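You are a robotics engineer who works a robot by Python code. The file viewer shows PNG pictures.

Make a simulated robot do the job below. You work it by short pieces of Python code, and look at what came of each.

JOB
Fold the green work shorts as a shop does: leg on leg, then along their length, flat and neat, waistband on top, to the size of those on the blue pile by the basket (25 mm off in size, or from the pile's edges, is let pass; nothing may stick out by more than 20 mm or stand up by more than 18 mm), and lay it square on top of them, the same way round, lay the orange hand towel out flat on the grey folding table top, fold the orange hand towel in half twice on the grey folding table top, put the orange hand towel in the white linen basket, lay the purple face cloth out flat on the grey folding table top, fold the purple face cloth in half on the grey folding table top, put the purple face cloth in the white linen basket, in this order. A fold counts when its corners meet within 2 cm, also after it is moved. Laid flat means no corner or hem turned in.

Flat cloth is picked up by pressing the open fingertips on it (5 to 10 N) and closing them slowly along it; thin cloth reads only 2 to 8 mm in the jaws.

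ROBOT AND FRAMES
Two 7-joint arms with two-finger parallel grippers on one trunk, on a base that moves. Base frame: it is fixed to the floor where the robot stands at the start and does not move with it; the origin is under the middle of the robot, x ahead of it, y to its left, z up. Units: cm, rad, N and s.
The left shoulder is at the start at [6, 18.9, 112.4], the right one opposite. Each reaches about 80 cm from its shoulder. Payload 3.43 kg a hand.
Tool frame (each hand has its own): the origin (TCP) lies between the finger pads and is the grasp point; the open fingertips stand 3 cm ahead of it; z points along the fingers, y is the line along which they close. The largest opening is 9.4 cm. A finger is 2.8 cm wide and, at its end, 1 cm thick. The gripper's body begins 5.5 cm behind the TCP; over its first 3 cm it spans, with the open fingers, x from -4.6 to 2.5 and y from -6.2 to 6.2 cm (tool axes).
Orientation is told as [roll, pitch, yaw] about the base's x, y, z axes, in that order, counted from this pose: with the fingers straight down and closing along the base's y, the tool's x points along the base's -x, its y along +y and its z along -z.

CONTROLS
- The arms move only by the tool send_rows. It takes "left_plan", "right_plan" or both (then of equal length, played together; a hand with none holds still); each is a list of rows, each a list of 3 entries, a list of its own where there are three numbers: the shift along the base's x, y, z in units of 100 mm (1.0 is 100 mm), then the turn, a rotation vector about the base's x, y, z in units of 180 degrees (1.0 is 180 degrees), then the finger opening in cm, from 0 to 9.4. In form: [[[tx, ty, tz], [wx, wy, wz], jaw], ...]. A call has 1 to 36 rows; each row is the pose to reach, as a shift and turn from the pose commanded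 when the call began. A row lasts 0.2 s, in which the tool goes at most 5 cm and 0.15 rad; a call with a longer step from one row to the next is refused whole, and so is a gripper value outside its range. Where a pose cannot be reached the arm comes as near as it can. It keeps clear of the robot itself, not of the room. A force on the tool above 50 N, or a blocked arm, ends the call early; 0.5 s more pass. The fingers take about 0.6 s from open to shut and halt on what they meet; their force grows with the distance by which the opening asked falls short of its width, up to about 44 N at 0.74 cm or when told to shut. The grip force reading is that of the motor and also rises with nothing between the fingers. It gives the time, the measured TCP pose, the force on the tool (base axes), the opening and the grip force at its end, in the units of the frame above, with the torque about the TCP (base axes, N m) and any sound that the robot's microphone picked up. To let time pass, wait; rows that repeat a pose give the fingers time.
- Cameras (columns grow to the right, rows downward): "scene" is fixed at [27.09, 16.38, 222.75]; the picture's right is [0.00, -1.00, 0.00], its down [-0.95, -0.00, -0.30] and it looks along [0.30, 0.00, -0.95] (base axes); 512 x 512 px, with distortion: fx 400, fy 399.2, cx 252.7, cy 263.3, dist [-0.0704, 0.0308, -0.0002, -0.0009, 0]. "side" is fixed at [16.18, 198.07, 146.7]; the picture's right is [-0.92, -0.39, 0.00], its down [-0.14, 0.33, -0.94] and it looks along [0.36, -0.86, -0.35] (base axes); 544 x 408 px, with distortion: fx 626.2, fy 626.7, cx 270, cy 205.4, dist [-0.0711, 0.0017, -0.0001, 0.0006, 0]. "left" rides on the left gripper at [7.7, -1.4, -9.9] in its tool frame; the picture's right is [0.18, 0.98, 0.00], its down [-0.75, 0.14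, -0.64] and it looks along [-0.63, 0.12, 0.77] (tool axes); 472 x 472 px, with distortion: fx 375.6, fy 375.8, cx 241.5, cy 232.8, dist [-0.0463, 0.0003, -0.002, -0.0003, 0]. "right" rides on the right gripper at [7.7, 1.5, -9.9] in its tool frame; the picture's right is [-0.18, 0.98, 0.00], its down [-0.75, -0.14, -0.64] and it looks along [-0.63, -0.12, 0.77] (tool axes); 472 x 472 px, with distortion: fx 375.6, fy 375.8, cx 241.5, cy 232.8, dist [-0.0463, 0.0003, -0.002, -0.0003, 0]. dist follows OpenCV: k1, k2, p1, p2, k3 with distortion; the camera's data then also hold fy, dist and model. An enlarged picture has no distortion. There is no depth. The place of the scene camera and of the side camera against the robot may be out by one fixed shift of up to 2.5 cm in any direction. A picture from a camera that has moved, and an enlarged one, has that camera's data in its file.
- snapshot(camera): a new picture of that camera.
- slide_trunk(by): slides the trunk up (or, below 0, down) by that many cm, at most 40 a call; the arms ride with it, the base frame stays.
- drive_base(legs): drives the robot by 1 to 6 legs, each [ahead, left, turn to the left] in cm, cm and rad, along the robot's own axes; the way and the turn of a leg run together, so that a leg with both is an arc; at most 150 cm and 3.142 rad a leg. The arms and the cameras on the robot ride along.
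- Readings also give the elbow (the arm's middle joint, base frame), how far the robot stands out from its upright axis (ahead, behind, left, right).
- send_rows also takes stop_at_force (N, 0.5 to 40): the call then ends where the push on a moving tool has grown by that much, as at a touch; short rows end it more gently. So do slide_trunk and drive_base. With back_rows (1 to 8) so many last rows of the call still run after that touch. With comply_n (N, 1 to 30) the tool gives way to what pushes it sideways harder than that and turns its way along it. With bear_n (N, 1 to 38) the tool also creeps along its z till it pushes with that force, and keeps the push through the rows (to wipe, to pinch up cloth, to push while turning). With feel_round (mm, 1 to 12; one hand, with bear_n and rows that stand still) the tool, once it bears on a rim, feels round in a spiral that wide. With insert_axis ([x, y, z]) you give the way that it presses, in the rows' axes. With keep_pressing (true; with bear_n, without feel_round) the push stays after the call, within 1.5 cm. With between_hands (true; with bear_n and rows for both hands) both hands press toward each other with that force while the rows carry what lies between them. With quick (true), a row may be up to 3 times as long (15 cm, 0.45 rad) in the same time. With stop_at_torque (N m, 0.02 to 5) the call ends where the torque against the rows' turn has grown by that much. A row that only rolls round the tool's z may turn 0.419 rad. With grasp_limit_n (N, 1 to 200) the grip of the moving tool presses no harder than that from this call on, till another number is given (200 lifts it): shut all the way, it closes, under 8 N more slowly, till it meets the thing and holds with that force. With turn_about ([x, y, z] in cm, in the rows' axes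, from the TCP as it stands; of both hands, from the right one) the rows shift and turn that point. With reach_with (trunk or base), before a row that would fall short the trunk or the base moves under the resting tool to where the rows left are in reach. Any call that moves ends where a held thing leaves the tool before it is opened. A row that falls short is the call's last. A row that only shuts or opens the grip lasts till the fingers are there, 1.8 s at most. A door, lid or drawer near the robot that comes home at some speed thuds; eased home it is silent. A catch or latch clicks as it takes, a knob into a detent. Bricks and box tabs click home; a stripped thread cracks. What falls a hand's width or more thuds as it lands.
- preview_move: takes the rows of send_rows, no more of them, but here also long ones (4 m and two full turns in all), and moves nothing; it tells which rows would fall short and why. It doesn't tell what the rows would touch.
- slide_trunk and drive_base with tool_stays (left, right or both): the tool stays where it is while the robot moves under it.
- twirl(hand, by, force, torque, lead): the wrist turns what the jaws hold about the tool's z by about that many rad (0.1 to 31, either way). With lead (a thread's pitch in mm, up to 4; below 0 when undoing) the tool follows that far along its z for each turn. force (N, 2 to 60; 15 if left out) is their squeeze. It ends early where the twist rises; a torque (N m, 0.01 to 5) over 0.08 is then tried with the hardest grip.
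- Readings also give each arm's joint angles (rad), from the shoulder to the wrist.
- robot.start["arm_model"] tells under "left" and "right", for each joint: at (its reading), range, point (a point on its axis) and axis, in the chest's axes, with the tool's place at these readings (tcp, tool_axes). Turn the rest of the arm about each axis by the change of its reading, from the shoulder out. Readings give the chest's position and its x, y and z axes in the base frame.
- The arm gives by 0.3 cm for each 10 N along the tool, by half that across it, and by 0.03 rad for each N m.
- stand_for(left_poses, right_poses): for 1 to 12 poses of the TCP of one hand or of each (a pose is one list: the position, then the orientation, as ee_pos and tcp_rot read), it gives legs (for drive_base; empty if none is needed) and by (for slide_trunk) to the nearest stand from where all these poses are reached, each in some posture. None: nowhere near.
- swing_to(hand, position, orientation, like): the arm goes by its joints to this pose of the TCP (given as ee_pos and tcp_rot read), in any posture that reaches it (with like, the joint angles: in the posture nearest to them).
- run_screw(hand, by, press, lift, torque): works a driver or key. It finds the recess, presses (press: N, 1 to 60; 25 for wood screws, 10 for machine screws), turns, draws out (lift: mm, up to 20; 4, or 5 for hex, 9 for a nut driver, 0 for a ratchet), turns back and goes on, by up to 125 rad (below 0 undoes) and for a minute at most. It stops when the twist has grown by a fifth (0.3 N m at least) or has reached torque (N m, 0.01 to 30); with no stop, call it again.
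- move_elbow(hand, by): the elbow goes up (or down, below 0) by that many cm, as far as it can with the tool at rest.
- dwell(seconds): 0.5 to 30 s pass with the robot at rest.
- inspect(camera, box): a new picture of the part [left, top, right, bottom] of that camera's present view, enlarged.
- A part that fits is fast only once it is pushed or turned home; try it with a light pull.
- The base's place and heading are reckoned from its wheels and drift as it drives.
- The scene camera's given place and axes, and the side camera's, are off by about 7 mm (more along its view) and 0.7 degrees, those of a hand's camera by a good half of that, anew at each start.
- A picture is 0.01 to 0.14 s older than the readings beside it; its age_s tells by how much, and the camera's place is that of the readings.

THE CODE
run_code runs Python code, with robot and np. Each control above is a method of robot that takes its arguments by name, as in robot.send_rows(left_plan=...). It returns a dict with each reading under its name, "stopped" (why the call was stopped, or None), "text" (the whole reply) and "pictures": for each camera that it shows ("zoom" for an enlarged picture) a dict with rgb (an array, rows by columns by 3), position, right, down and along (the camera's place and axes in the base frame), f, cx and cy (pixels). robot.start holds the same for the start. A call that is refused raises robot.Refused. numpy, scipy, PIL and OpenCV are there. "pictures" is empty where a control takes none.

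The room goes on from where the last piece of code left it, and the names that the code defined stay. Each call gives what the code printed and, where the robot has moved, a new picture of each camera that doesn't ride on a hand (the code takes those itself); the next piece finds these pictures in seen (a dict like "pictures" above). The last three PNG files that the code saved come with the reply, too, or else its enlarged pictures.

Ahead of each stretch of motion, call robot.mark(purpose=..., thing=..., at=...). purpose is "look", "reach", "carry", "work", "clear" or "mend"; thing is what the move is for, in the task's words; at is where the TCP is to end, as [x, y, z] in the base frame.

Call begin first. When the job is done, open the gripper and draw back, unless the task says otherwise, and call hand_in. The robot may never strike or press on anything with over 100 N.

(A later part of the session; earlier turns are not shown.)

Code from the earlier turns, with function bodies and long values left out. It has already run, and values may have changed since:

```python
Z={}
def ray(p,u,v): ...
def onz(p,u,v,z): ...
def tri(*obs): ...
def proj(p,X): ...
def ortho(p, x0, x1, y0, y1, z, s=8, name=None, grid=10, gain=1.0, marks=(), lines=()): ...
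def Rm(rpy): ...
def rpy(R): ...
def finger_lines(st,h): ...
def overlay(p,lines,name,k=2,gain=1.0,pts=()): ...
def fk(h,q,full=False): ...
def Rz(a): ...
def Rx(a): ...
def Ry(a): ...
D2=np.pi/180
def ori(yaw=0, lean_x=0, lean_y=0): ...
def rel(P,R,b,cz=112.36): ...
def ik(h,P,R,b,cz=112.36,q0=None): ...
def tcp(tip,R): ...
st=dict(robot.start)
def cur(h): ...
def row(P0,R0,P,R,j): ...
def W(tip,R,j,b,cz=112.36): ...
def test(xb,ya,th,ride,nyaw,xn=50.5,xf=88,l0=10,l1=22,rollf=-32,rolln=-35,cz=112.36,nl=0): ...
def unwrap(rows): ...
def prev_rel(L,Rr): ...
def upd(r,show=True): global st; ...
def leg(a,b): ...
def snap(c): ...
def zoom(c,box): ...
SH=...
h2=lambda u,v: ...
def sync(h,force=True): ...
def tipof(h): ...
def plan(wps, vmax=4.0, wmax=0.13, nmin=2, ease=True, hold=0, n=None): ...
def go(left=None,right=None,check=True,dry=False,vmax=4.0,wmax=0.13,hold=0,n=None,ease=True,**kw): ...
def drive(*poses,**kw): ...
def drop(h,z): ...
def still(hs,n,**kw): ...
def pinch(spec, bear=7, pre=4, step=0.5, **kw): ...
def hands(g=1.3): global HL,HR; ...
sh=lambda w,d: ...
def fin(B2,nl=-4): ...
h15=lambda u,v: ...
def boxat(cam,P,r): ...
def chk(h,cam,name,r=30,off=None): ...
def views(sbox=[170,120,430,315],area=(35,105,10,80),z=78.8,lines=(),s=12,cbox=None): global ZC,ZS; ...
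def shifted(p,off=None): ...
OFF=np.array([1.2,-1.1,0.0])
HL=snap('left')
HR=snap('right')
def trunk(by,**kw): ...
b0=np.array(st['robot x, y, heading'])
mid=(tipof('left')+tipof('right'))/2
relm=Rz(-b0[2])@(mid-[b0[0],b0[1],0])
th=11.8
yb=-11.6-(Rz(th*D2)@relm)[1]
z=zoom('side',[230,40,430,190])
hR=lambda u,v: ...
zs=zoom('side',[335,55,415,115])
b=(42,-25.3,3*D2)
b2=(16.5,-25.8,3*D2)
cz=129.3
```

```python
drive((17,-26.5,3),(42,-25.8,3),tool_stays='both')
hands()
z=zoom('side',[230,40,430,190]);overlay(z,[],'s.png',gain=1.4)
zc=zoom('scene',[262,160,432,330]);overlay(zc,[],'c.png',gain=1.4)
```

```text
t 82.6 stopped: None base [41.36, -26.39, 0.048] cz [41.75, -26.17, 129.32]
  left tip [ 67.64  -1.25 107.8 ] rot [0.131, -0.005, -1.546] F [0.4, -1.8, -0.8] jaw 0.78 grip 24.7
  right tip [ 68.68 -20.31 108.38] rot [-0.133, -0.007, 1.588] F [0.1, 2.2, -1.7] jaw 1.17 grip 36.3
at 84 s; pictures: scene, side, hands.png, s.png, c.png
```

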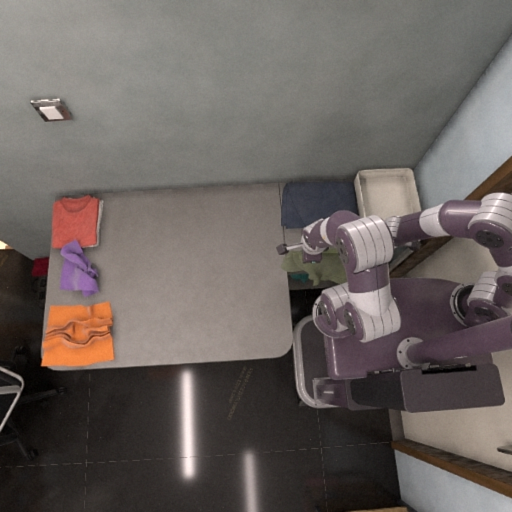

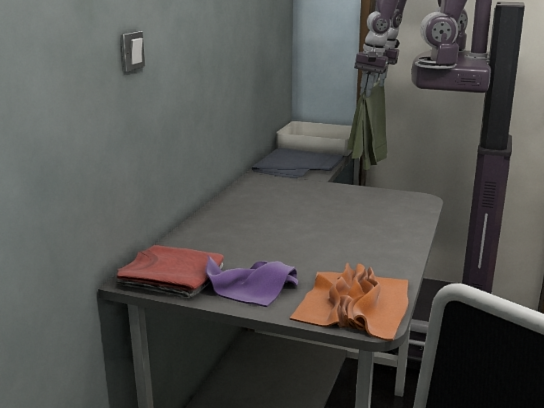

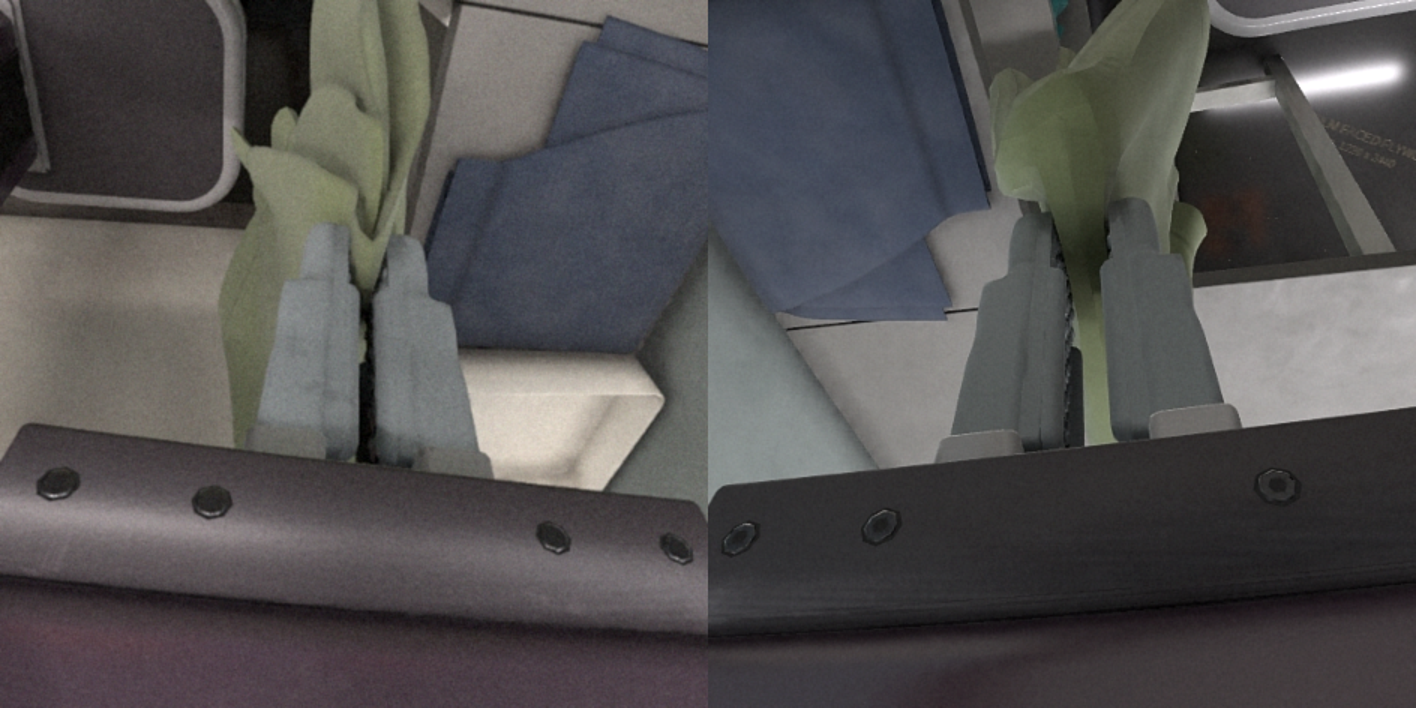

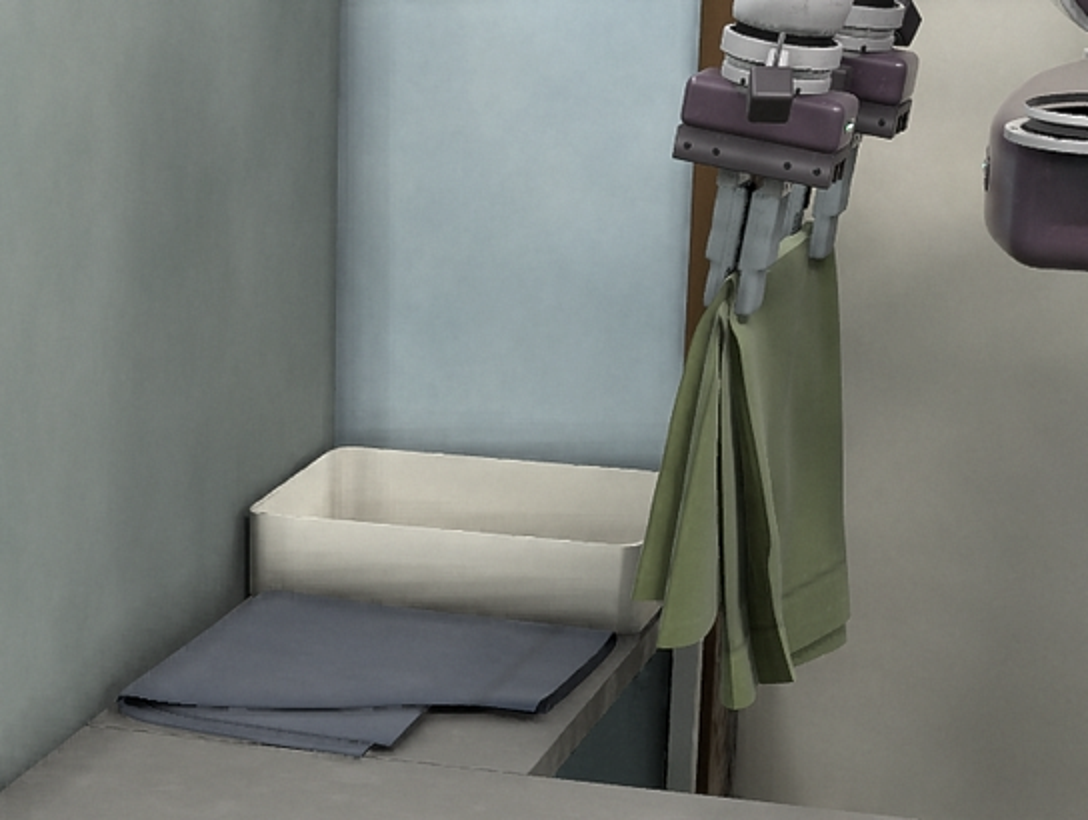

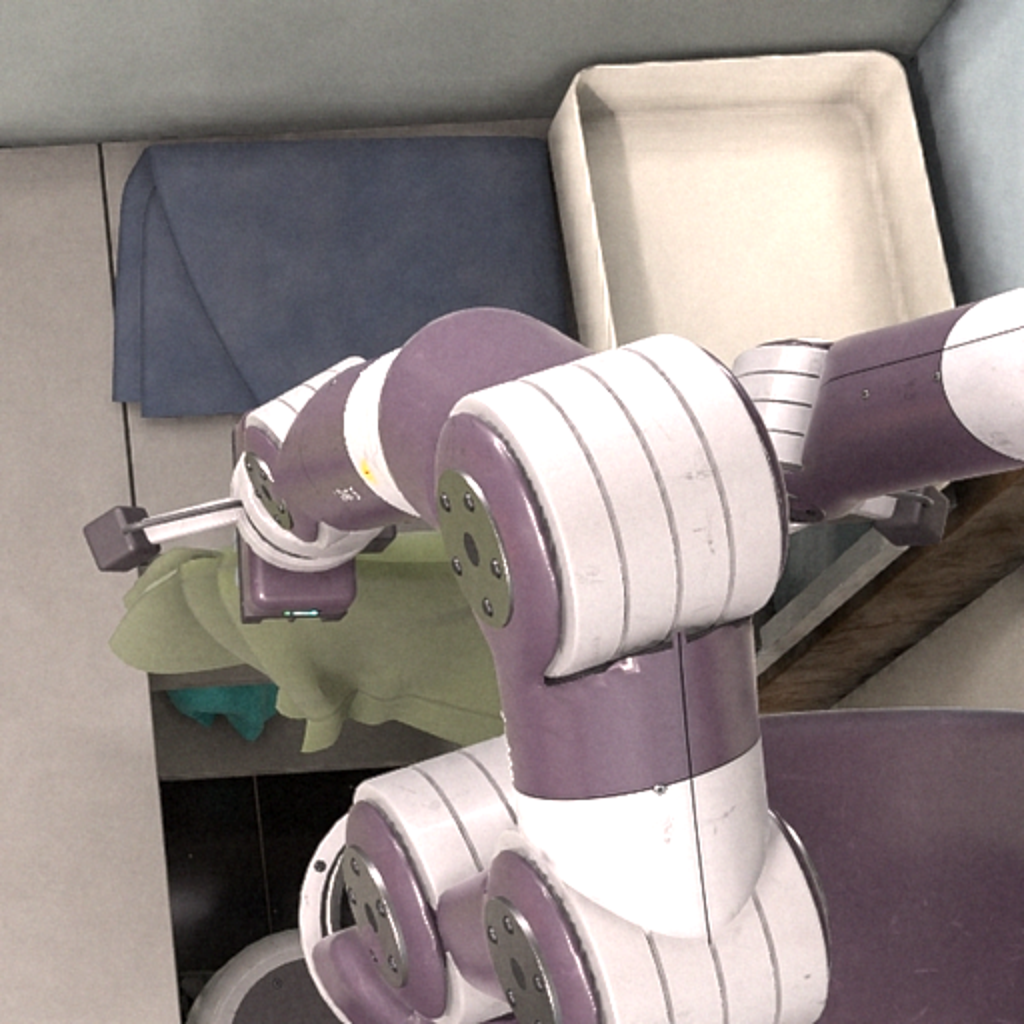

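```python
print('blue hem lower',onz(HL,*h15(607,15),78.6).round(2),onz(HR,*hR(946,320),78.6).round(2),'cam',onz(Z['pile_sc'],31,314,78.6).round(2))
print('blue wb L',onz(HL,*h15(458,157),79.6).round(2),onz(HR,*hR(990,208),79.6).round(2),'cam',onz(Z['pile_sc'],189,404,79.6).round(2))
for n,a,b in [('hem inner',(108,645),(656,646)),('hem outer',(125,603),(634,597)),('wb upper L',(303,752),(793,682)),('wb lower L',(280,712),(730,708))]:
    print(n,tri((zc,*h2(*a)),(z,*h2(*b))))
print('cam cube',tri((zc,*h2(118,538)),(z,*h2(771,95))),(cur('left')[0]+cur('left')[1]@np.array([7.7,-1.4,-9.9])).round(2))
for y in(-24,):
    for q in[(846,648),(850,620)]:
        o,d=ray(z,*h2(*q));print('wb right',(o+d*(y-o[1])/d[1]).round(1))
OFF=np.array([0.9,-1.9,0])
zs=zoom('side',[335,55,415,115]);overlay(zs,[np.array(l)-OFF for l in finger_lines(st,'left')+finger_lines(st,'right')],'a.png',gain=1.3)
zc2=zoom('scene',[270,210,355,295]);overlay(zc2,[np.array(l)-OFF for l in finger_lines(st,'left')],'b.png',gain=1.5)
```

```text
blue hem lower [88.3   3.29 78.6 ] [89.62  3.97 78.6 ] cam [88.08  5.48 78.6 ]
blue wb L [80.5 -8.1 79.6] [81.36 -8.15 79.6 ] cam [80.36 -6.23 79.6 ]
hem inner (array([68.31,  6.92, 88.8 ]), [0.08, 0.08])
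hem outer (array([70.06,  6.07, 91.46]), [0.08, 0.08])
wb upper L (array([62.82, -5.17, 83.86]), [0.17, 0.17])
wb lower L (array([66.2 , -4.12, 81.92]), [0.16, 0.16])
cam cube (array([ 62.95,   8.69, 122.01]), [0.14, 0.14]) [ 64.38   6.44 120.36]
wb right [ 63.4 -24.   80.9]
wb right [ 63.3 -24.   82.9]
at 84 s; pictures: a.png, b.png
```

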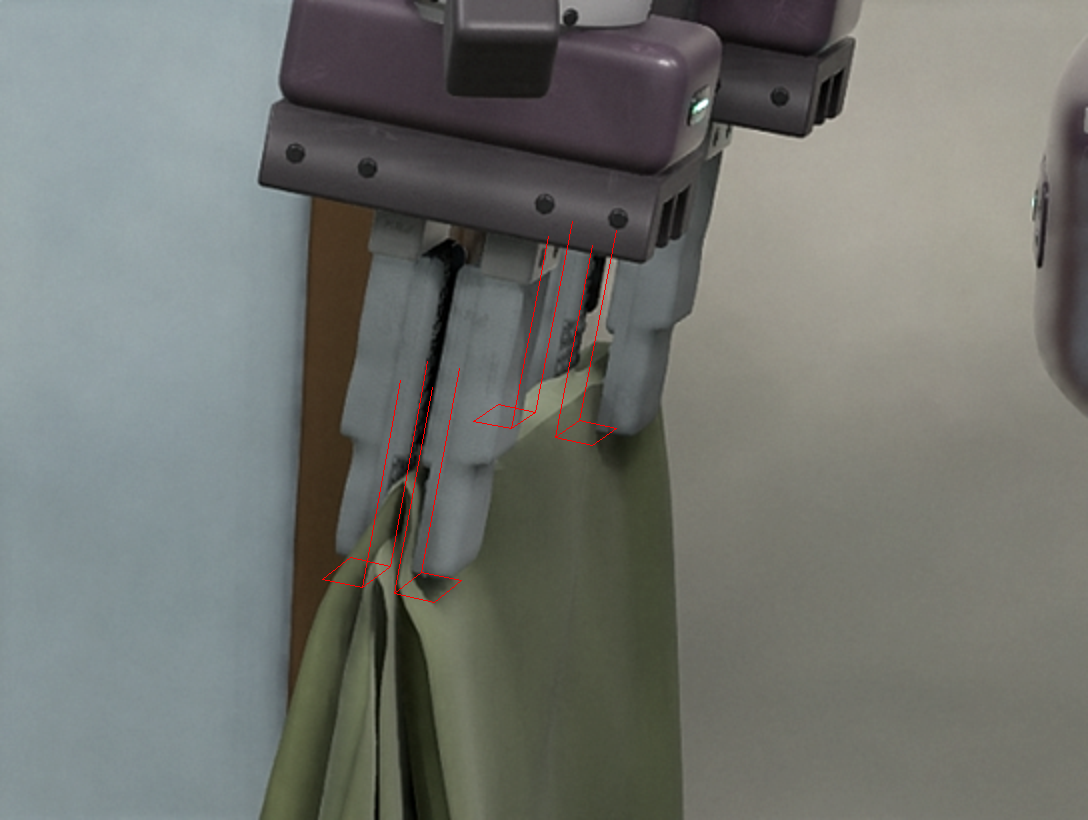

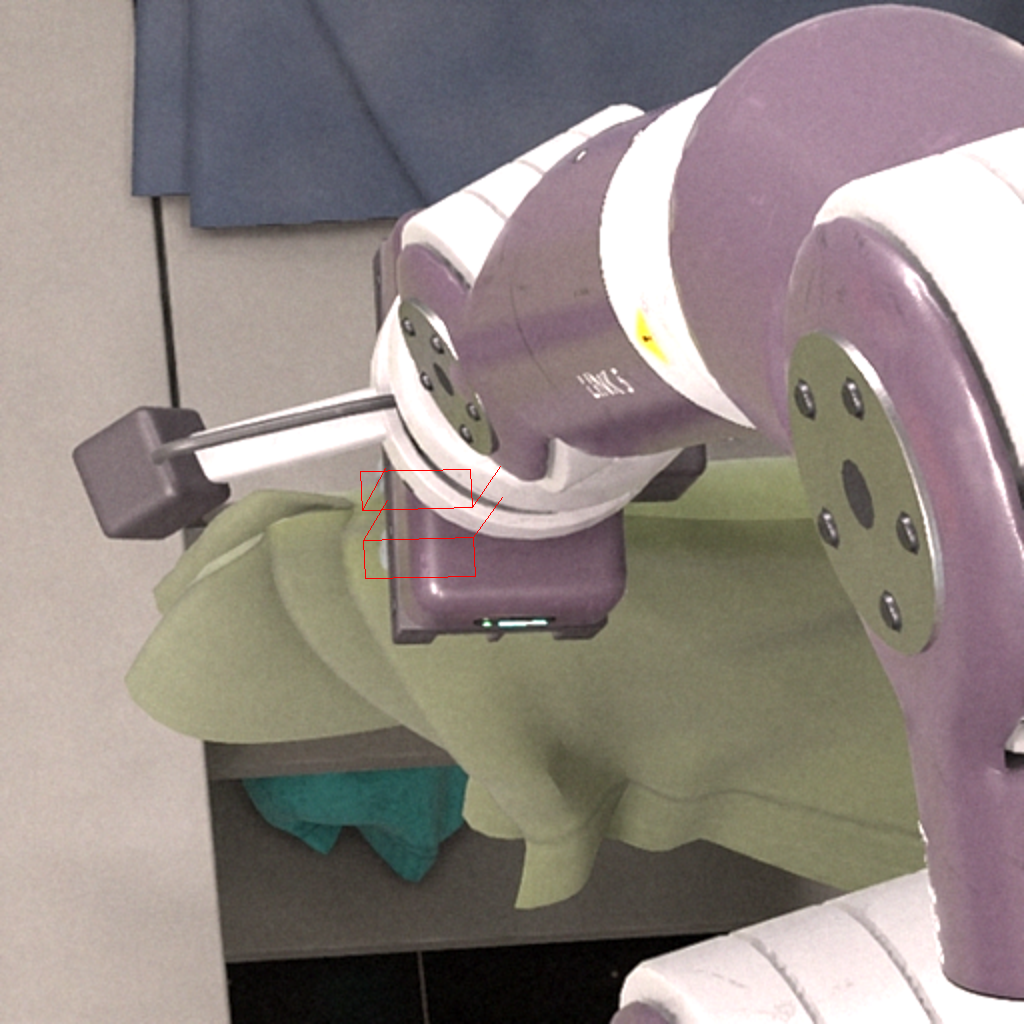

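```python
def both(pts):
    L=[];Rr=[]
    for x,y,z,lean,j in pts:   # told place of the right tip
        Rr.append(((x,y,z+0.25),ori(91.7,lean),j));L.append(((x-1.15,y+18.9,z-0.25),ori(-88.3,lean),j))
    return dict(left=L,right=Rr)
go(**both([(78,-21.3,100,12,0),(85,-21.5,98.4,14,0),(91,-21.4,95.6,17,0)]),vmax=2.0)
hands()
def pviews():
    global ZS,ZC
    ZS=zoom('side',[235,80,395,200]);overlay(ZS,[],'s.png',gain=1.5)
    ZC=zoom('scene',[268,160,378,270]);ortho(ZC,70,112,-32,12,80.5,s=18,name='t.png',gain=1.4,grid=5,lines=[BL])
BL=np.array([(80.0,-7.3),(80.4,-25.0),(107.2,-24.3),(106.6,2.8),(103,4.7),(87.8,5.6),(86.7,3.7),(87.1,-4.2),(84.4,-5.8),(80.3,-6.1)])
pviews()
```

```text
t 88.8 stopped: None base [41.35, -26.39, 0.048] cz [41.87, -26.18, 129.16]
  left tip [89.87 -2.64 95.34] rot [0.297, -0.007, -1.546] F [-0.2, 0.1, -0.6] jaw 0.78 grip 24.0
  right tip [ 90.89 -21.57  95.81] rot [-0.295, 0.011, 1.598] F [-0.4, 1.0, -1.9] jaw 1.17 grip 35.3
  extra {"left joints allow a turn about the tool's z of": [1.222, -6.283], "right joints allow a turn about the tool's z of": [3.665, -2.793]}
at 89 s; pictures: scene, side, hands.png, s.png, t.png
```

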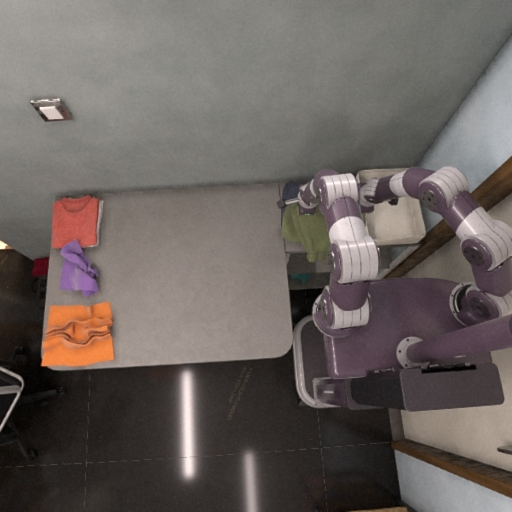

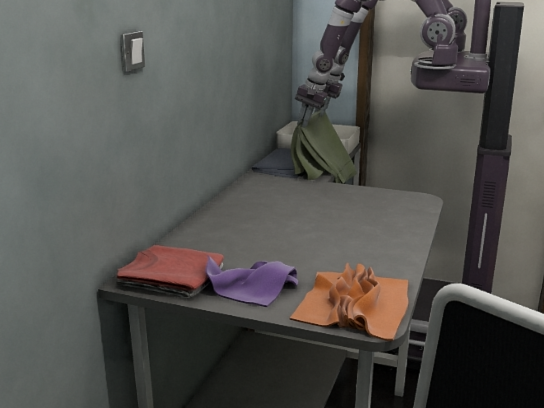

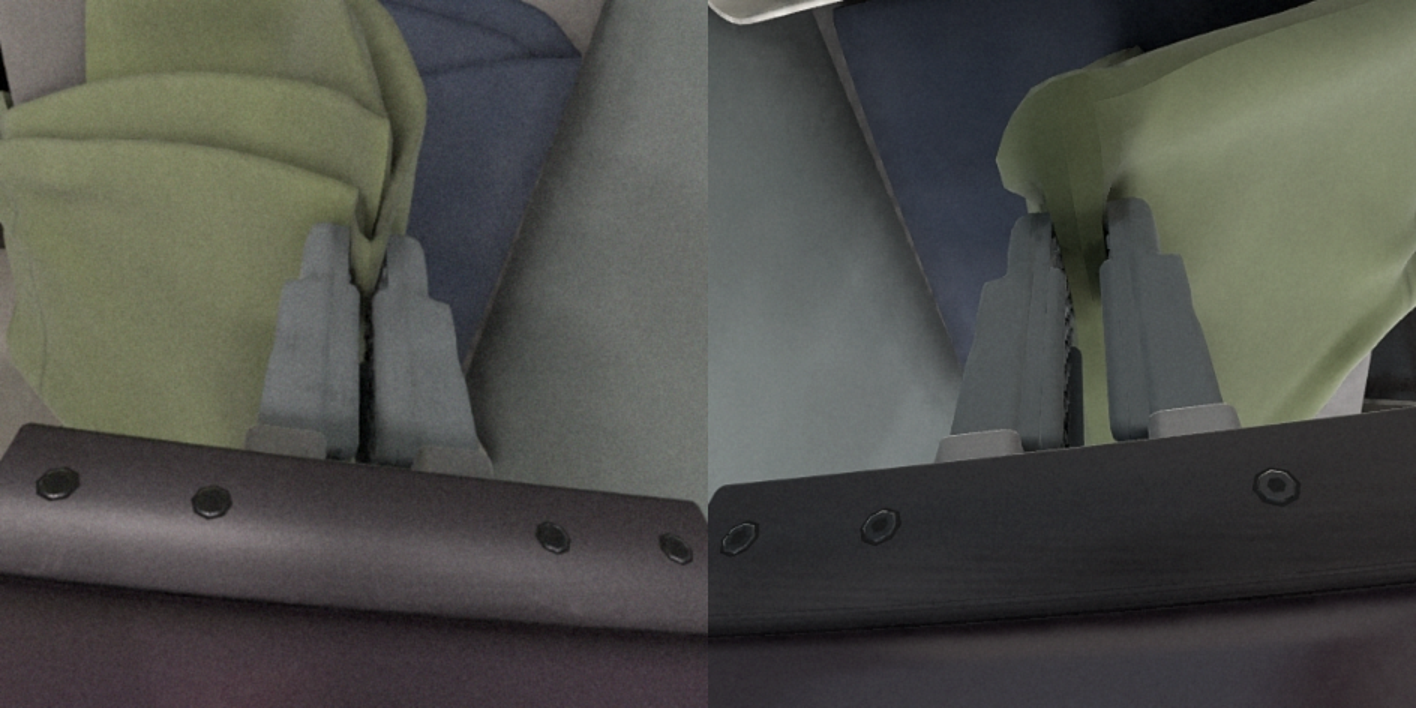

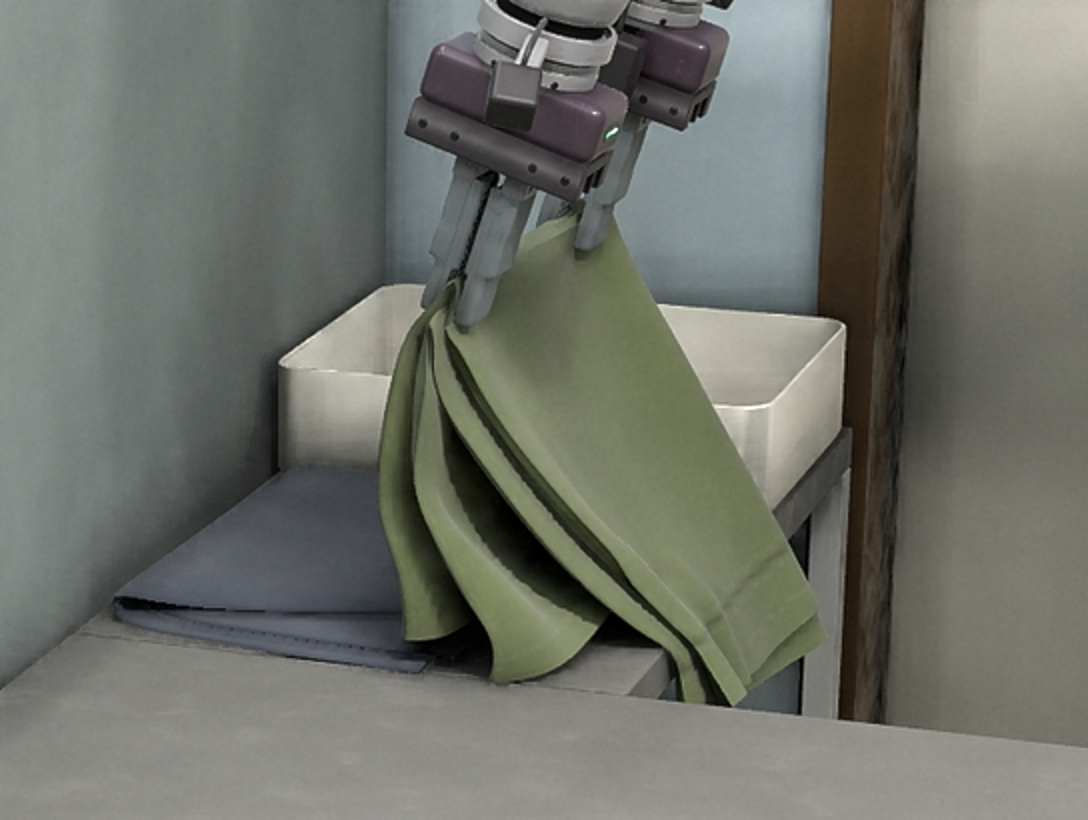

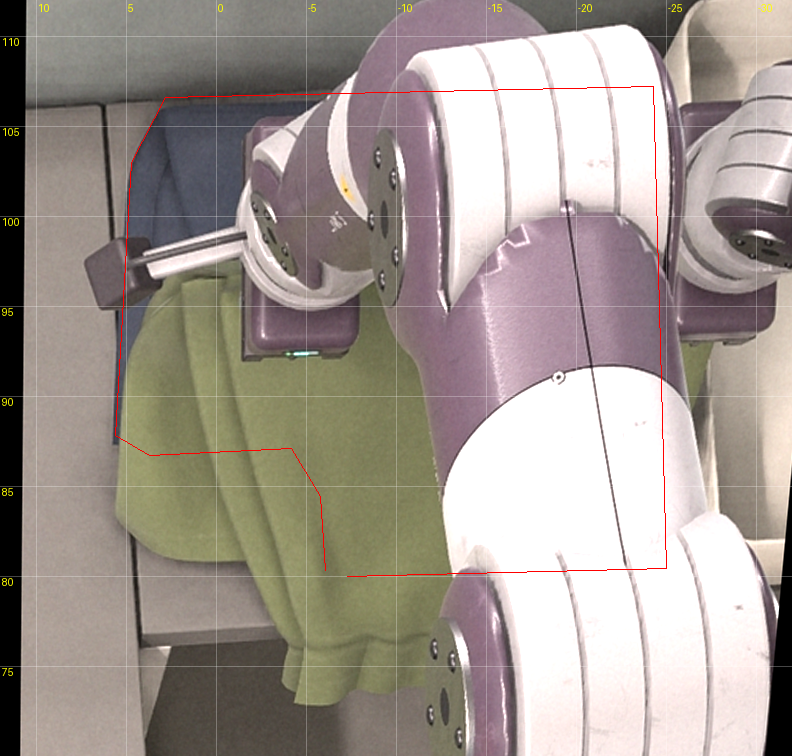

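```python
go(**both([(97,-21.3,93.8,21,0),(102.3,-21.1,88.3,25,0),(106,-21.0,83.6,28,0)]),vmax=1.7)
hands();pviews()
```

```text
t 92.4 stopped: None base [41.34, -26.39, 0.048] cz [41.93, -26.18, 129.06]
  left tip [104.84  -2.28  83.35] rot [0.485, -0.014, -1.548] F [-0.6, 0.5, 0.2] jaw 0.75 grip 23.5
  right tip [105.94 -21.13  83.81] rot [-0.494, 0.014, 1.594] F [-0.9, 0.8, -0.7] jaw 1.12 grip 33.5
  extra {"left joints allow a turn about the tool's z of": [1.222, -6.283], "right joints allow a turn about the tool's z of": [3.84, -2.443]}
at 92 s; pictures: scene, side, hands.png, s.png, t.png
```

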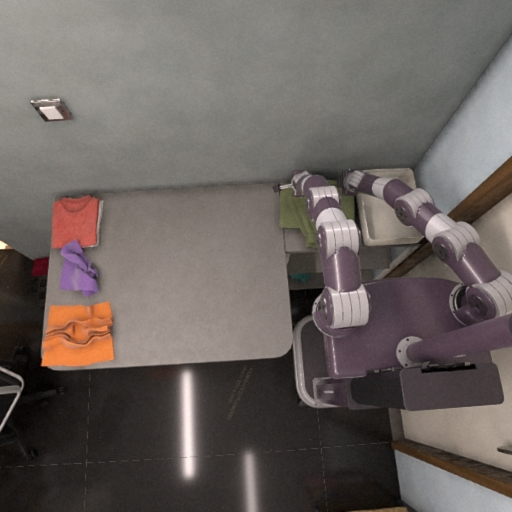

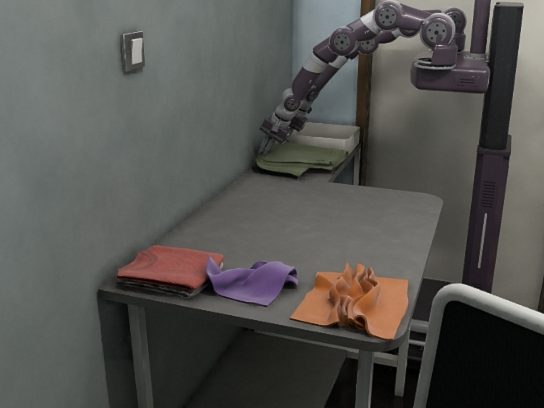

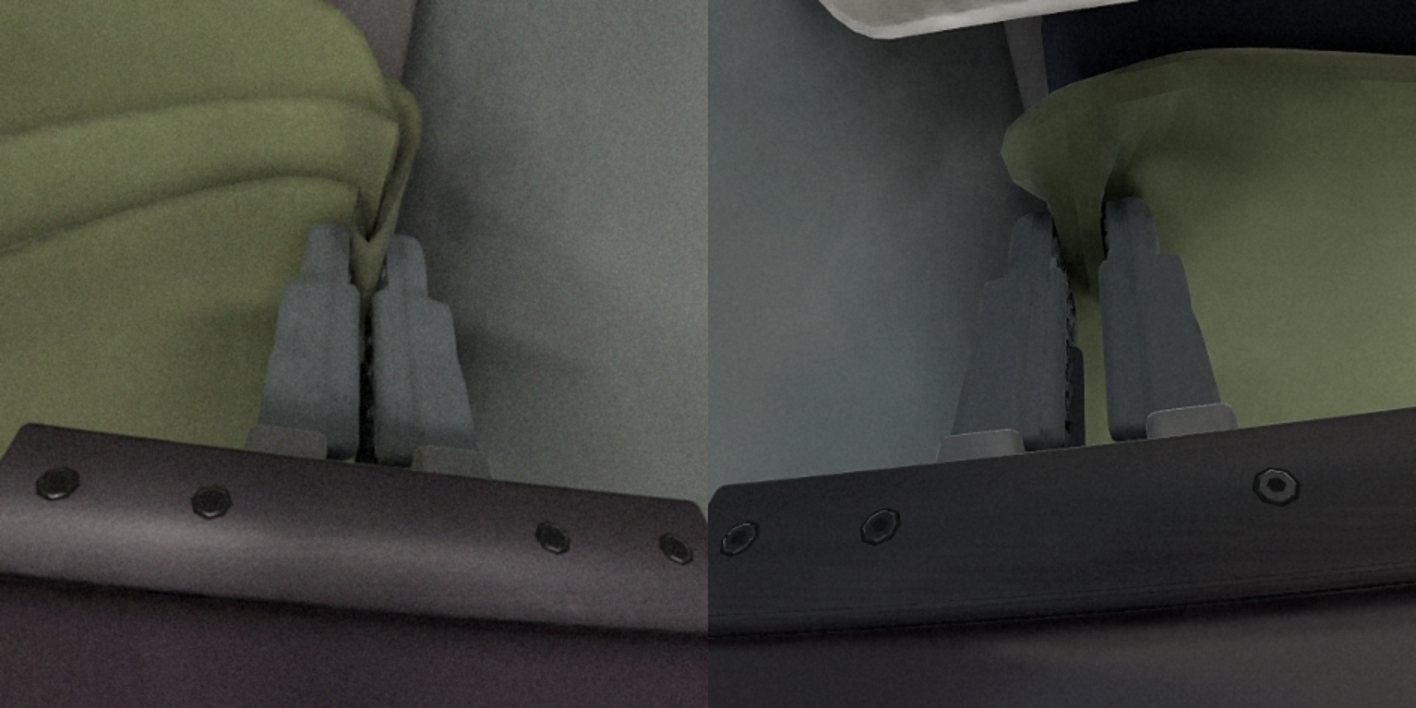

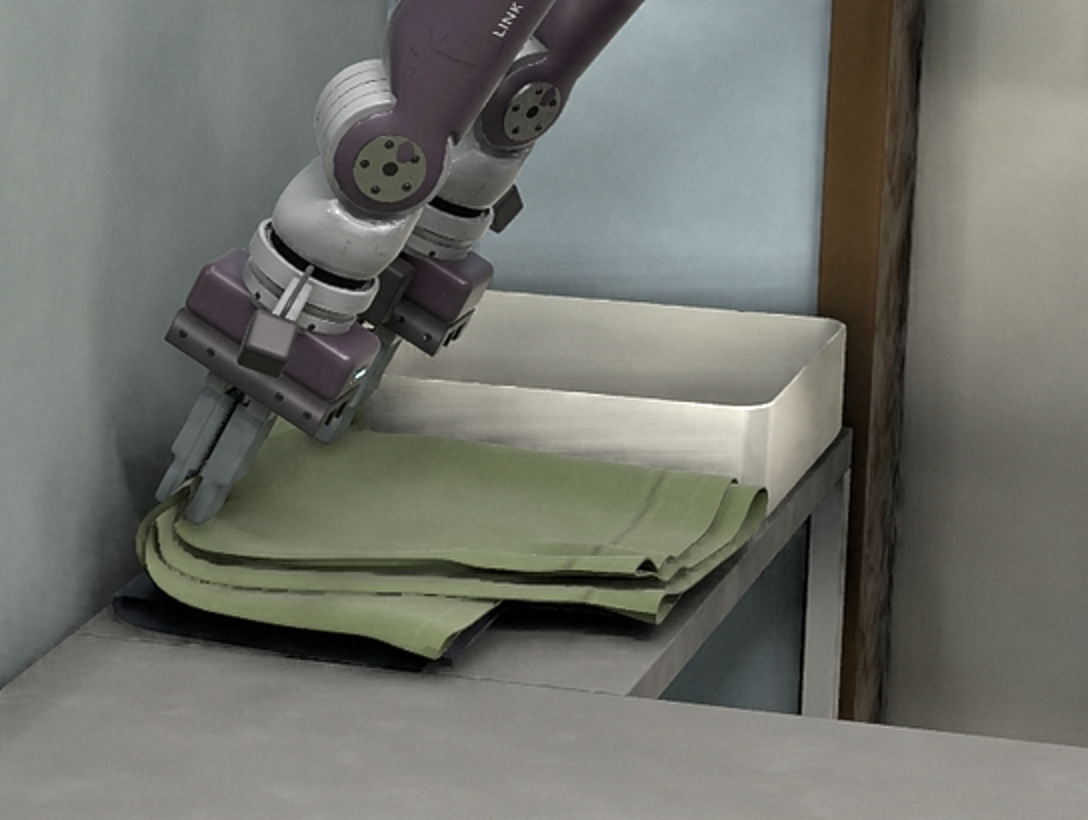

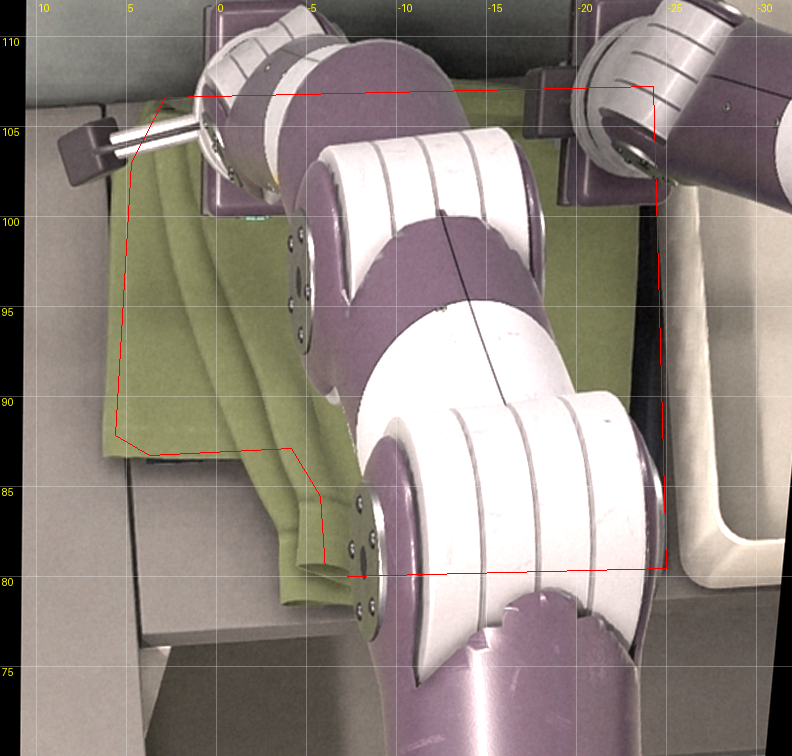

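```python
RLp=ori(-86,28);RRp=ori(94,28)
go(left=[((105.3,-3.05,83.4),RLp,0)],right=[((107.5,-21.85,83.8),RRp,0)],vmax=0.5)
hands();pviews()
```

```text
t 93.6 stopped: None base [41.35, -26.39, 0.048] cz [41.94, -26.16, 129.07]
  left tip [105.28  -3.25  83.35] rot [0.487, -0.028, -1.515] F [-0.1, 0.9, 0.6] jaw 0.75 grip 22.9
  right tip [107.46 -21.97  83.75] rot [-0.491, 0.035, 1.634] F [-1.5, 1.2, -0.9] jaw 1.12 grip 32.9
  extra {"left joints allow a turn about the tool's z of": [1.222, -6.283], "right joints allow a turn about the tool's z of": [3.84, -2.269]}
at 94 s; pictures: scene, side, hands.png, s.png, t.png
```

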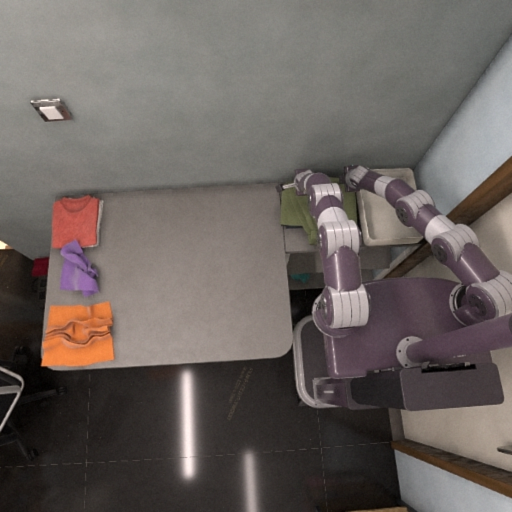

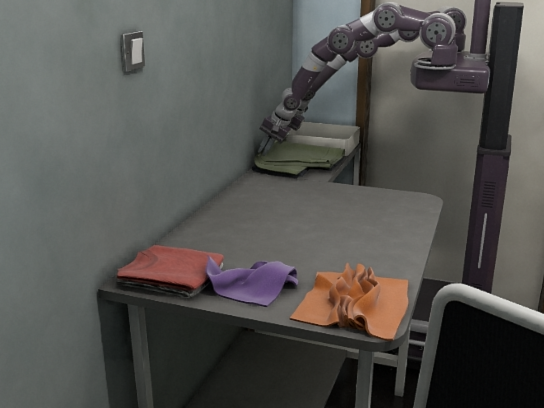

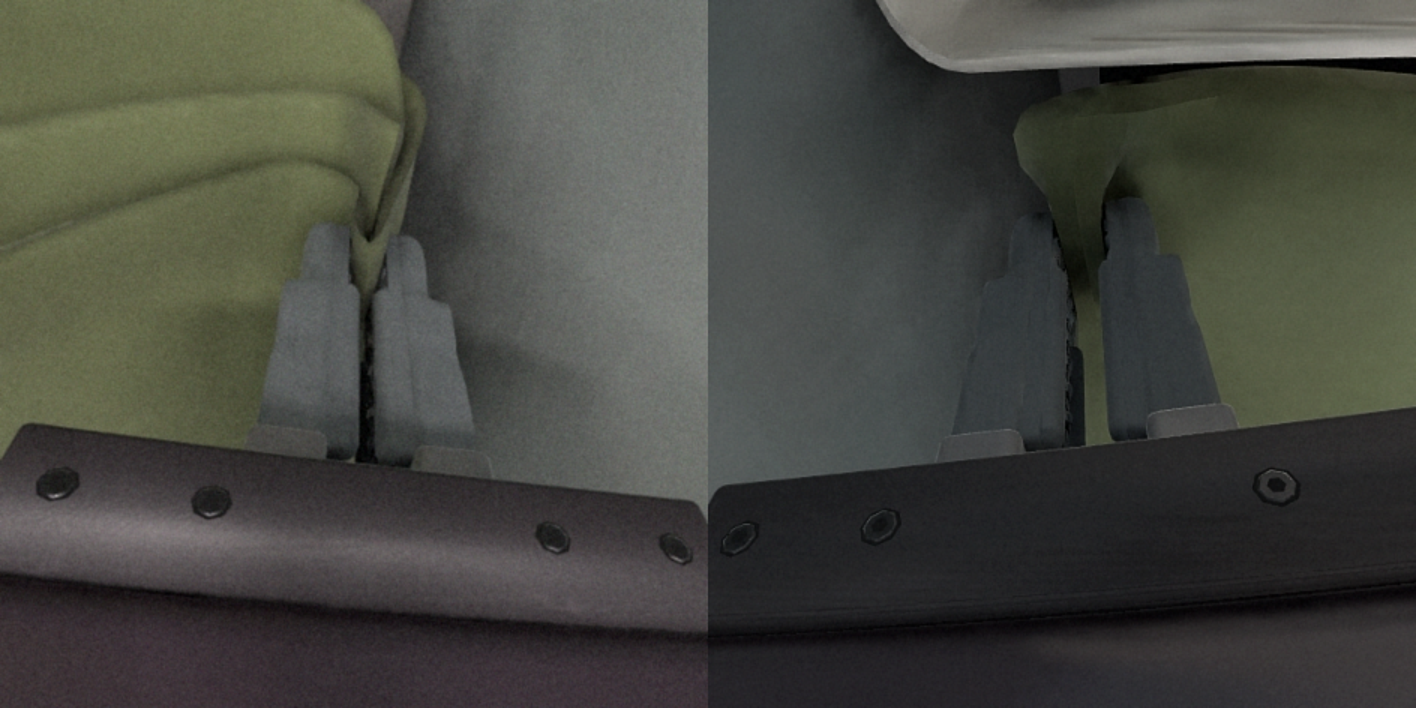

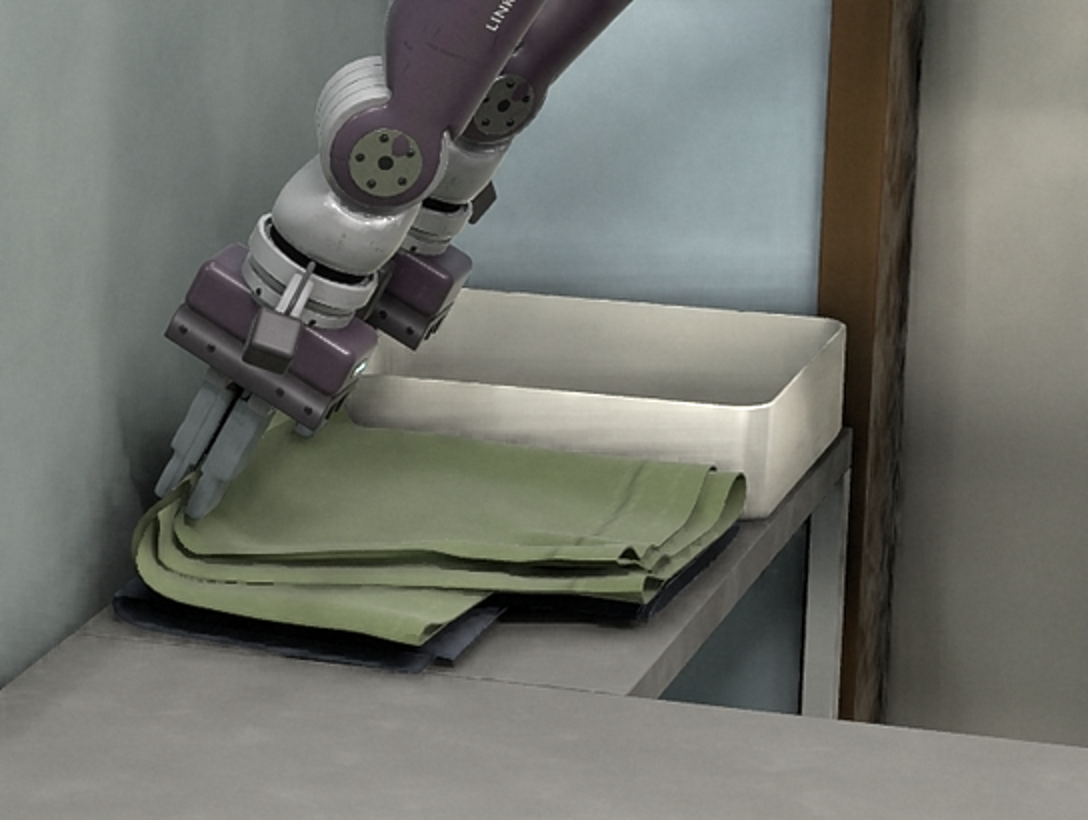

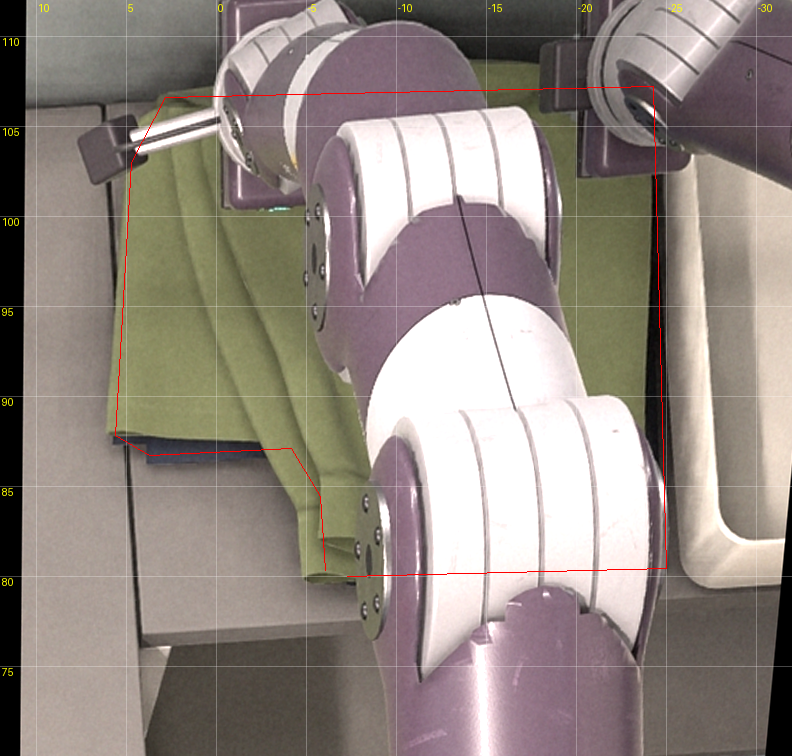

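```python
go(left=[((105.3,-3.5,82.8),RLp,0)],right=[((107.4,-22.3,83.2),RRp,0)],vmax=0.5)
robot.mark(purpose='clear',thing='green work shorts',at=[101,-22,92])
go(left=[((105.2,-3.5,83.1),RLp,2.6),((103.2,-3.5,87),RLp,2.6),((99.5,-3.5,89.5),RLp,2.6)],right=[((107.3,-22.3,83.5),RRp,2.8),((105.2,-22.3,87.4),RRp,2.8),((101.5,-22.3,89.9),RRp,2.8)],vmax=1.6)
hands();pviews()
```

```text
t 94.5 stopped: None base [41.35, -26.39, 0.048] cz [41.95, -26.16, 129.07]
  left tip [105.3   -3.64  82.76] rot [0.487, -0.028, -1.515] F [0.5, 1.0, 0.9] jaw 0.75 grip 22.8
  right tip [107.38 -22.44  83.12] rot [-0.491, 0.035, 1.634] F [-1.0, 1.4, -0.7] jaw 1.12 grip 33.0
  extra {"left joints allow a turn about the tool's z of": [1.222, -6.283], "right joints allow a turn about the tool's z of": [3.84, -2.269]}
t 96.7 stopped: None base [41.35, -26.39, 0.048] cz [41.9, -26.19, 129.07]
  left tip [99.53 -3.72 89.5 ] rot [0.487, -0.029, -1.506] F [0.2, 0.4, 1.0] jaw 2.55 grip 0.0
  right tip [101.41 -22.45  89.88] rot [-0.489, 0.035, 1.635] F [-0.5, 0.3, -0.5] jaw 2.83 grip 0.0
  extra {"left joints allow a turn about the tool's z of": [1.222, -6.283], "right joints allow a turn about the tool's z of": [3.665, -3.142]}
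at 97 s; pictures: scene, side, hands.png, s.png, t.png
```

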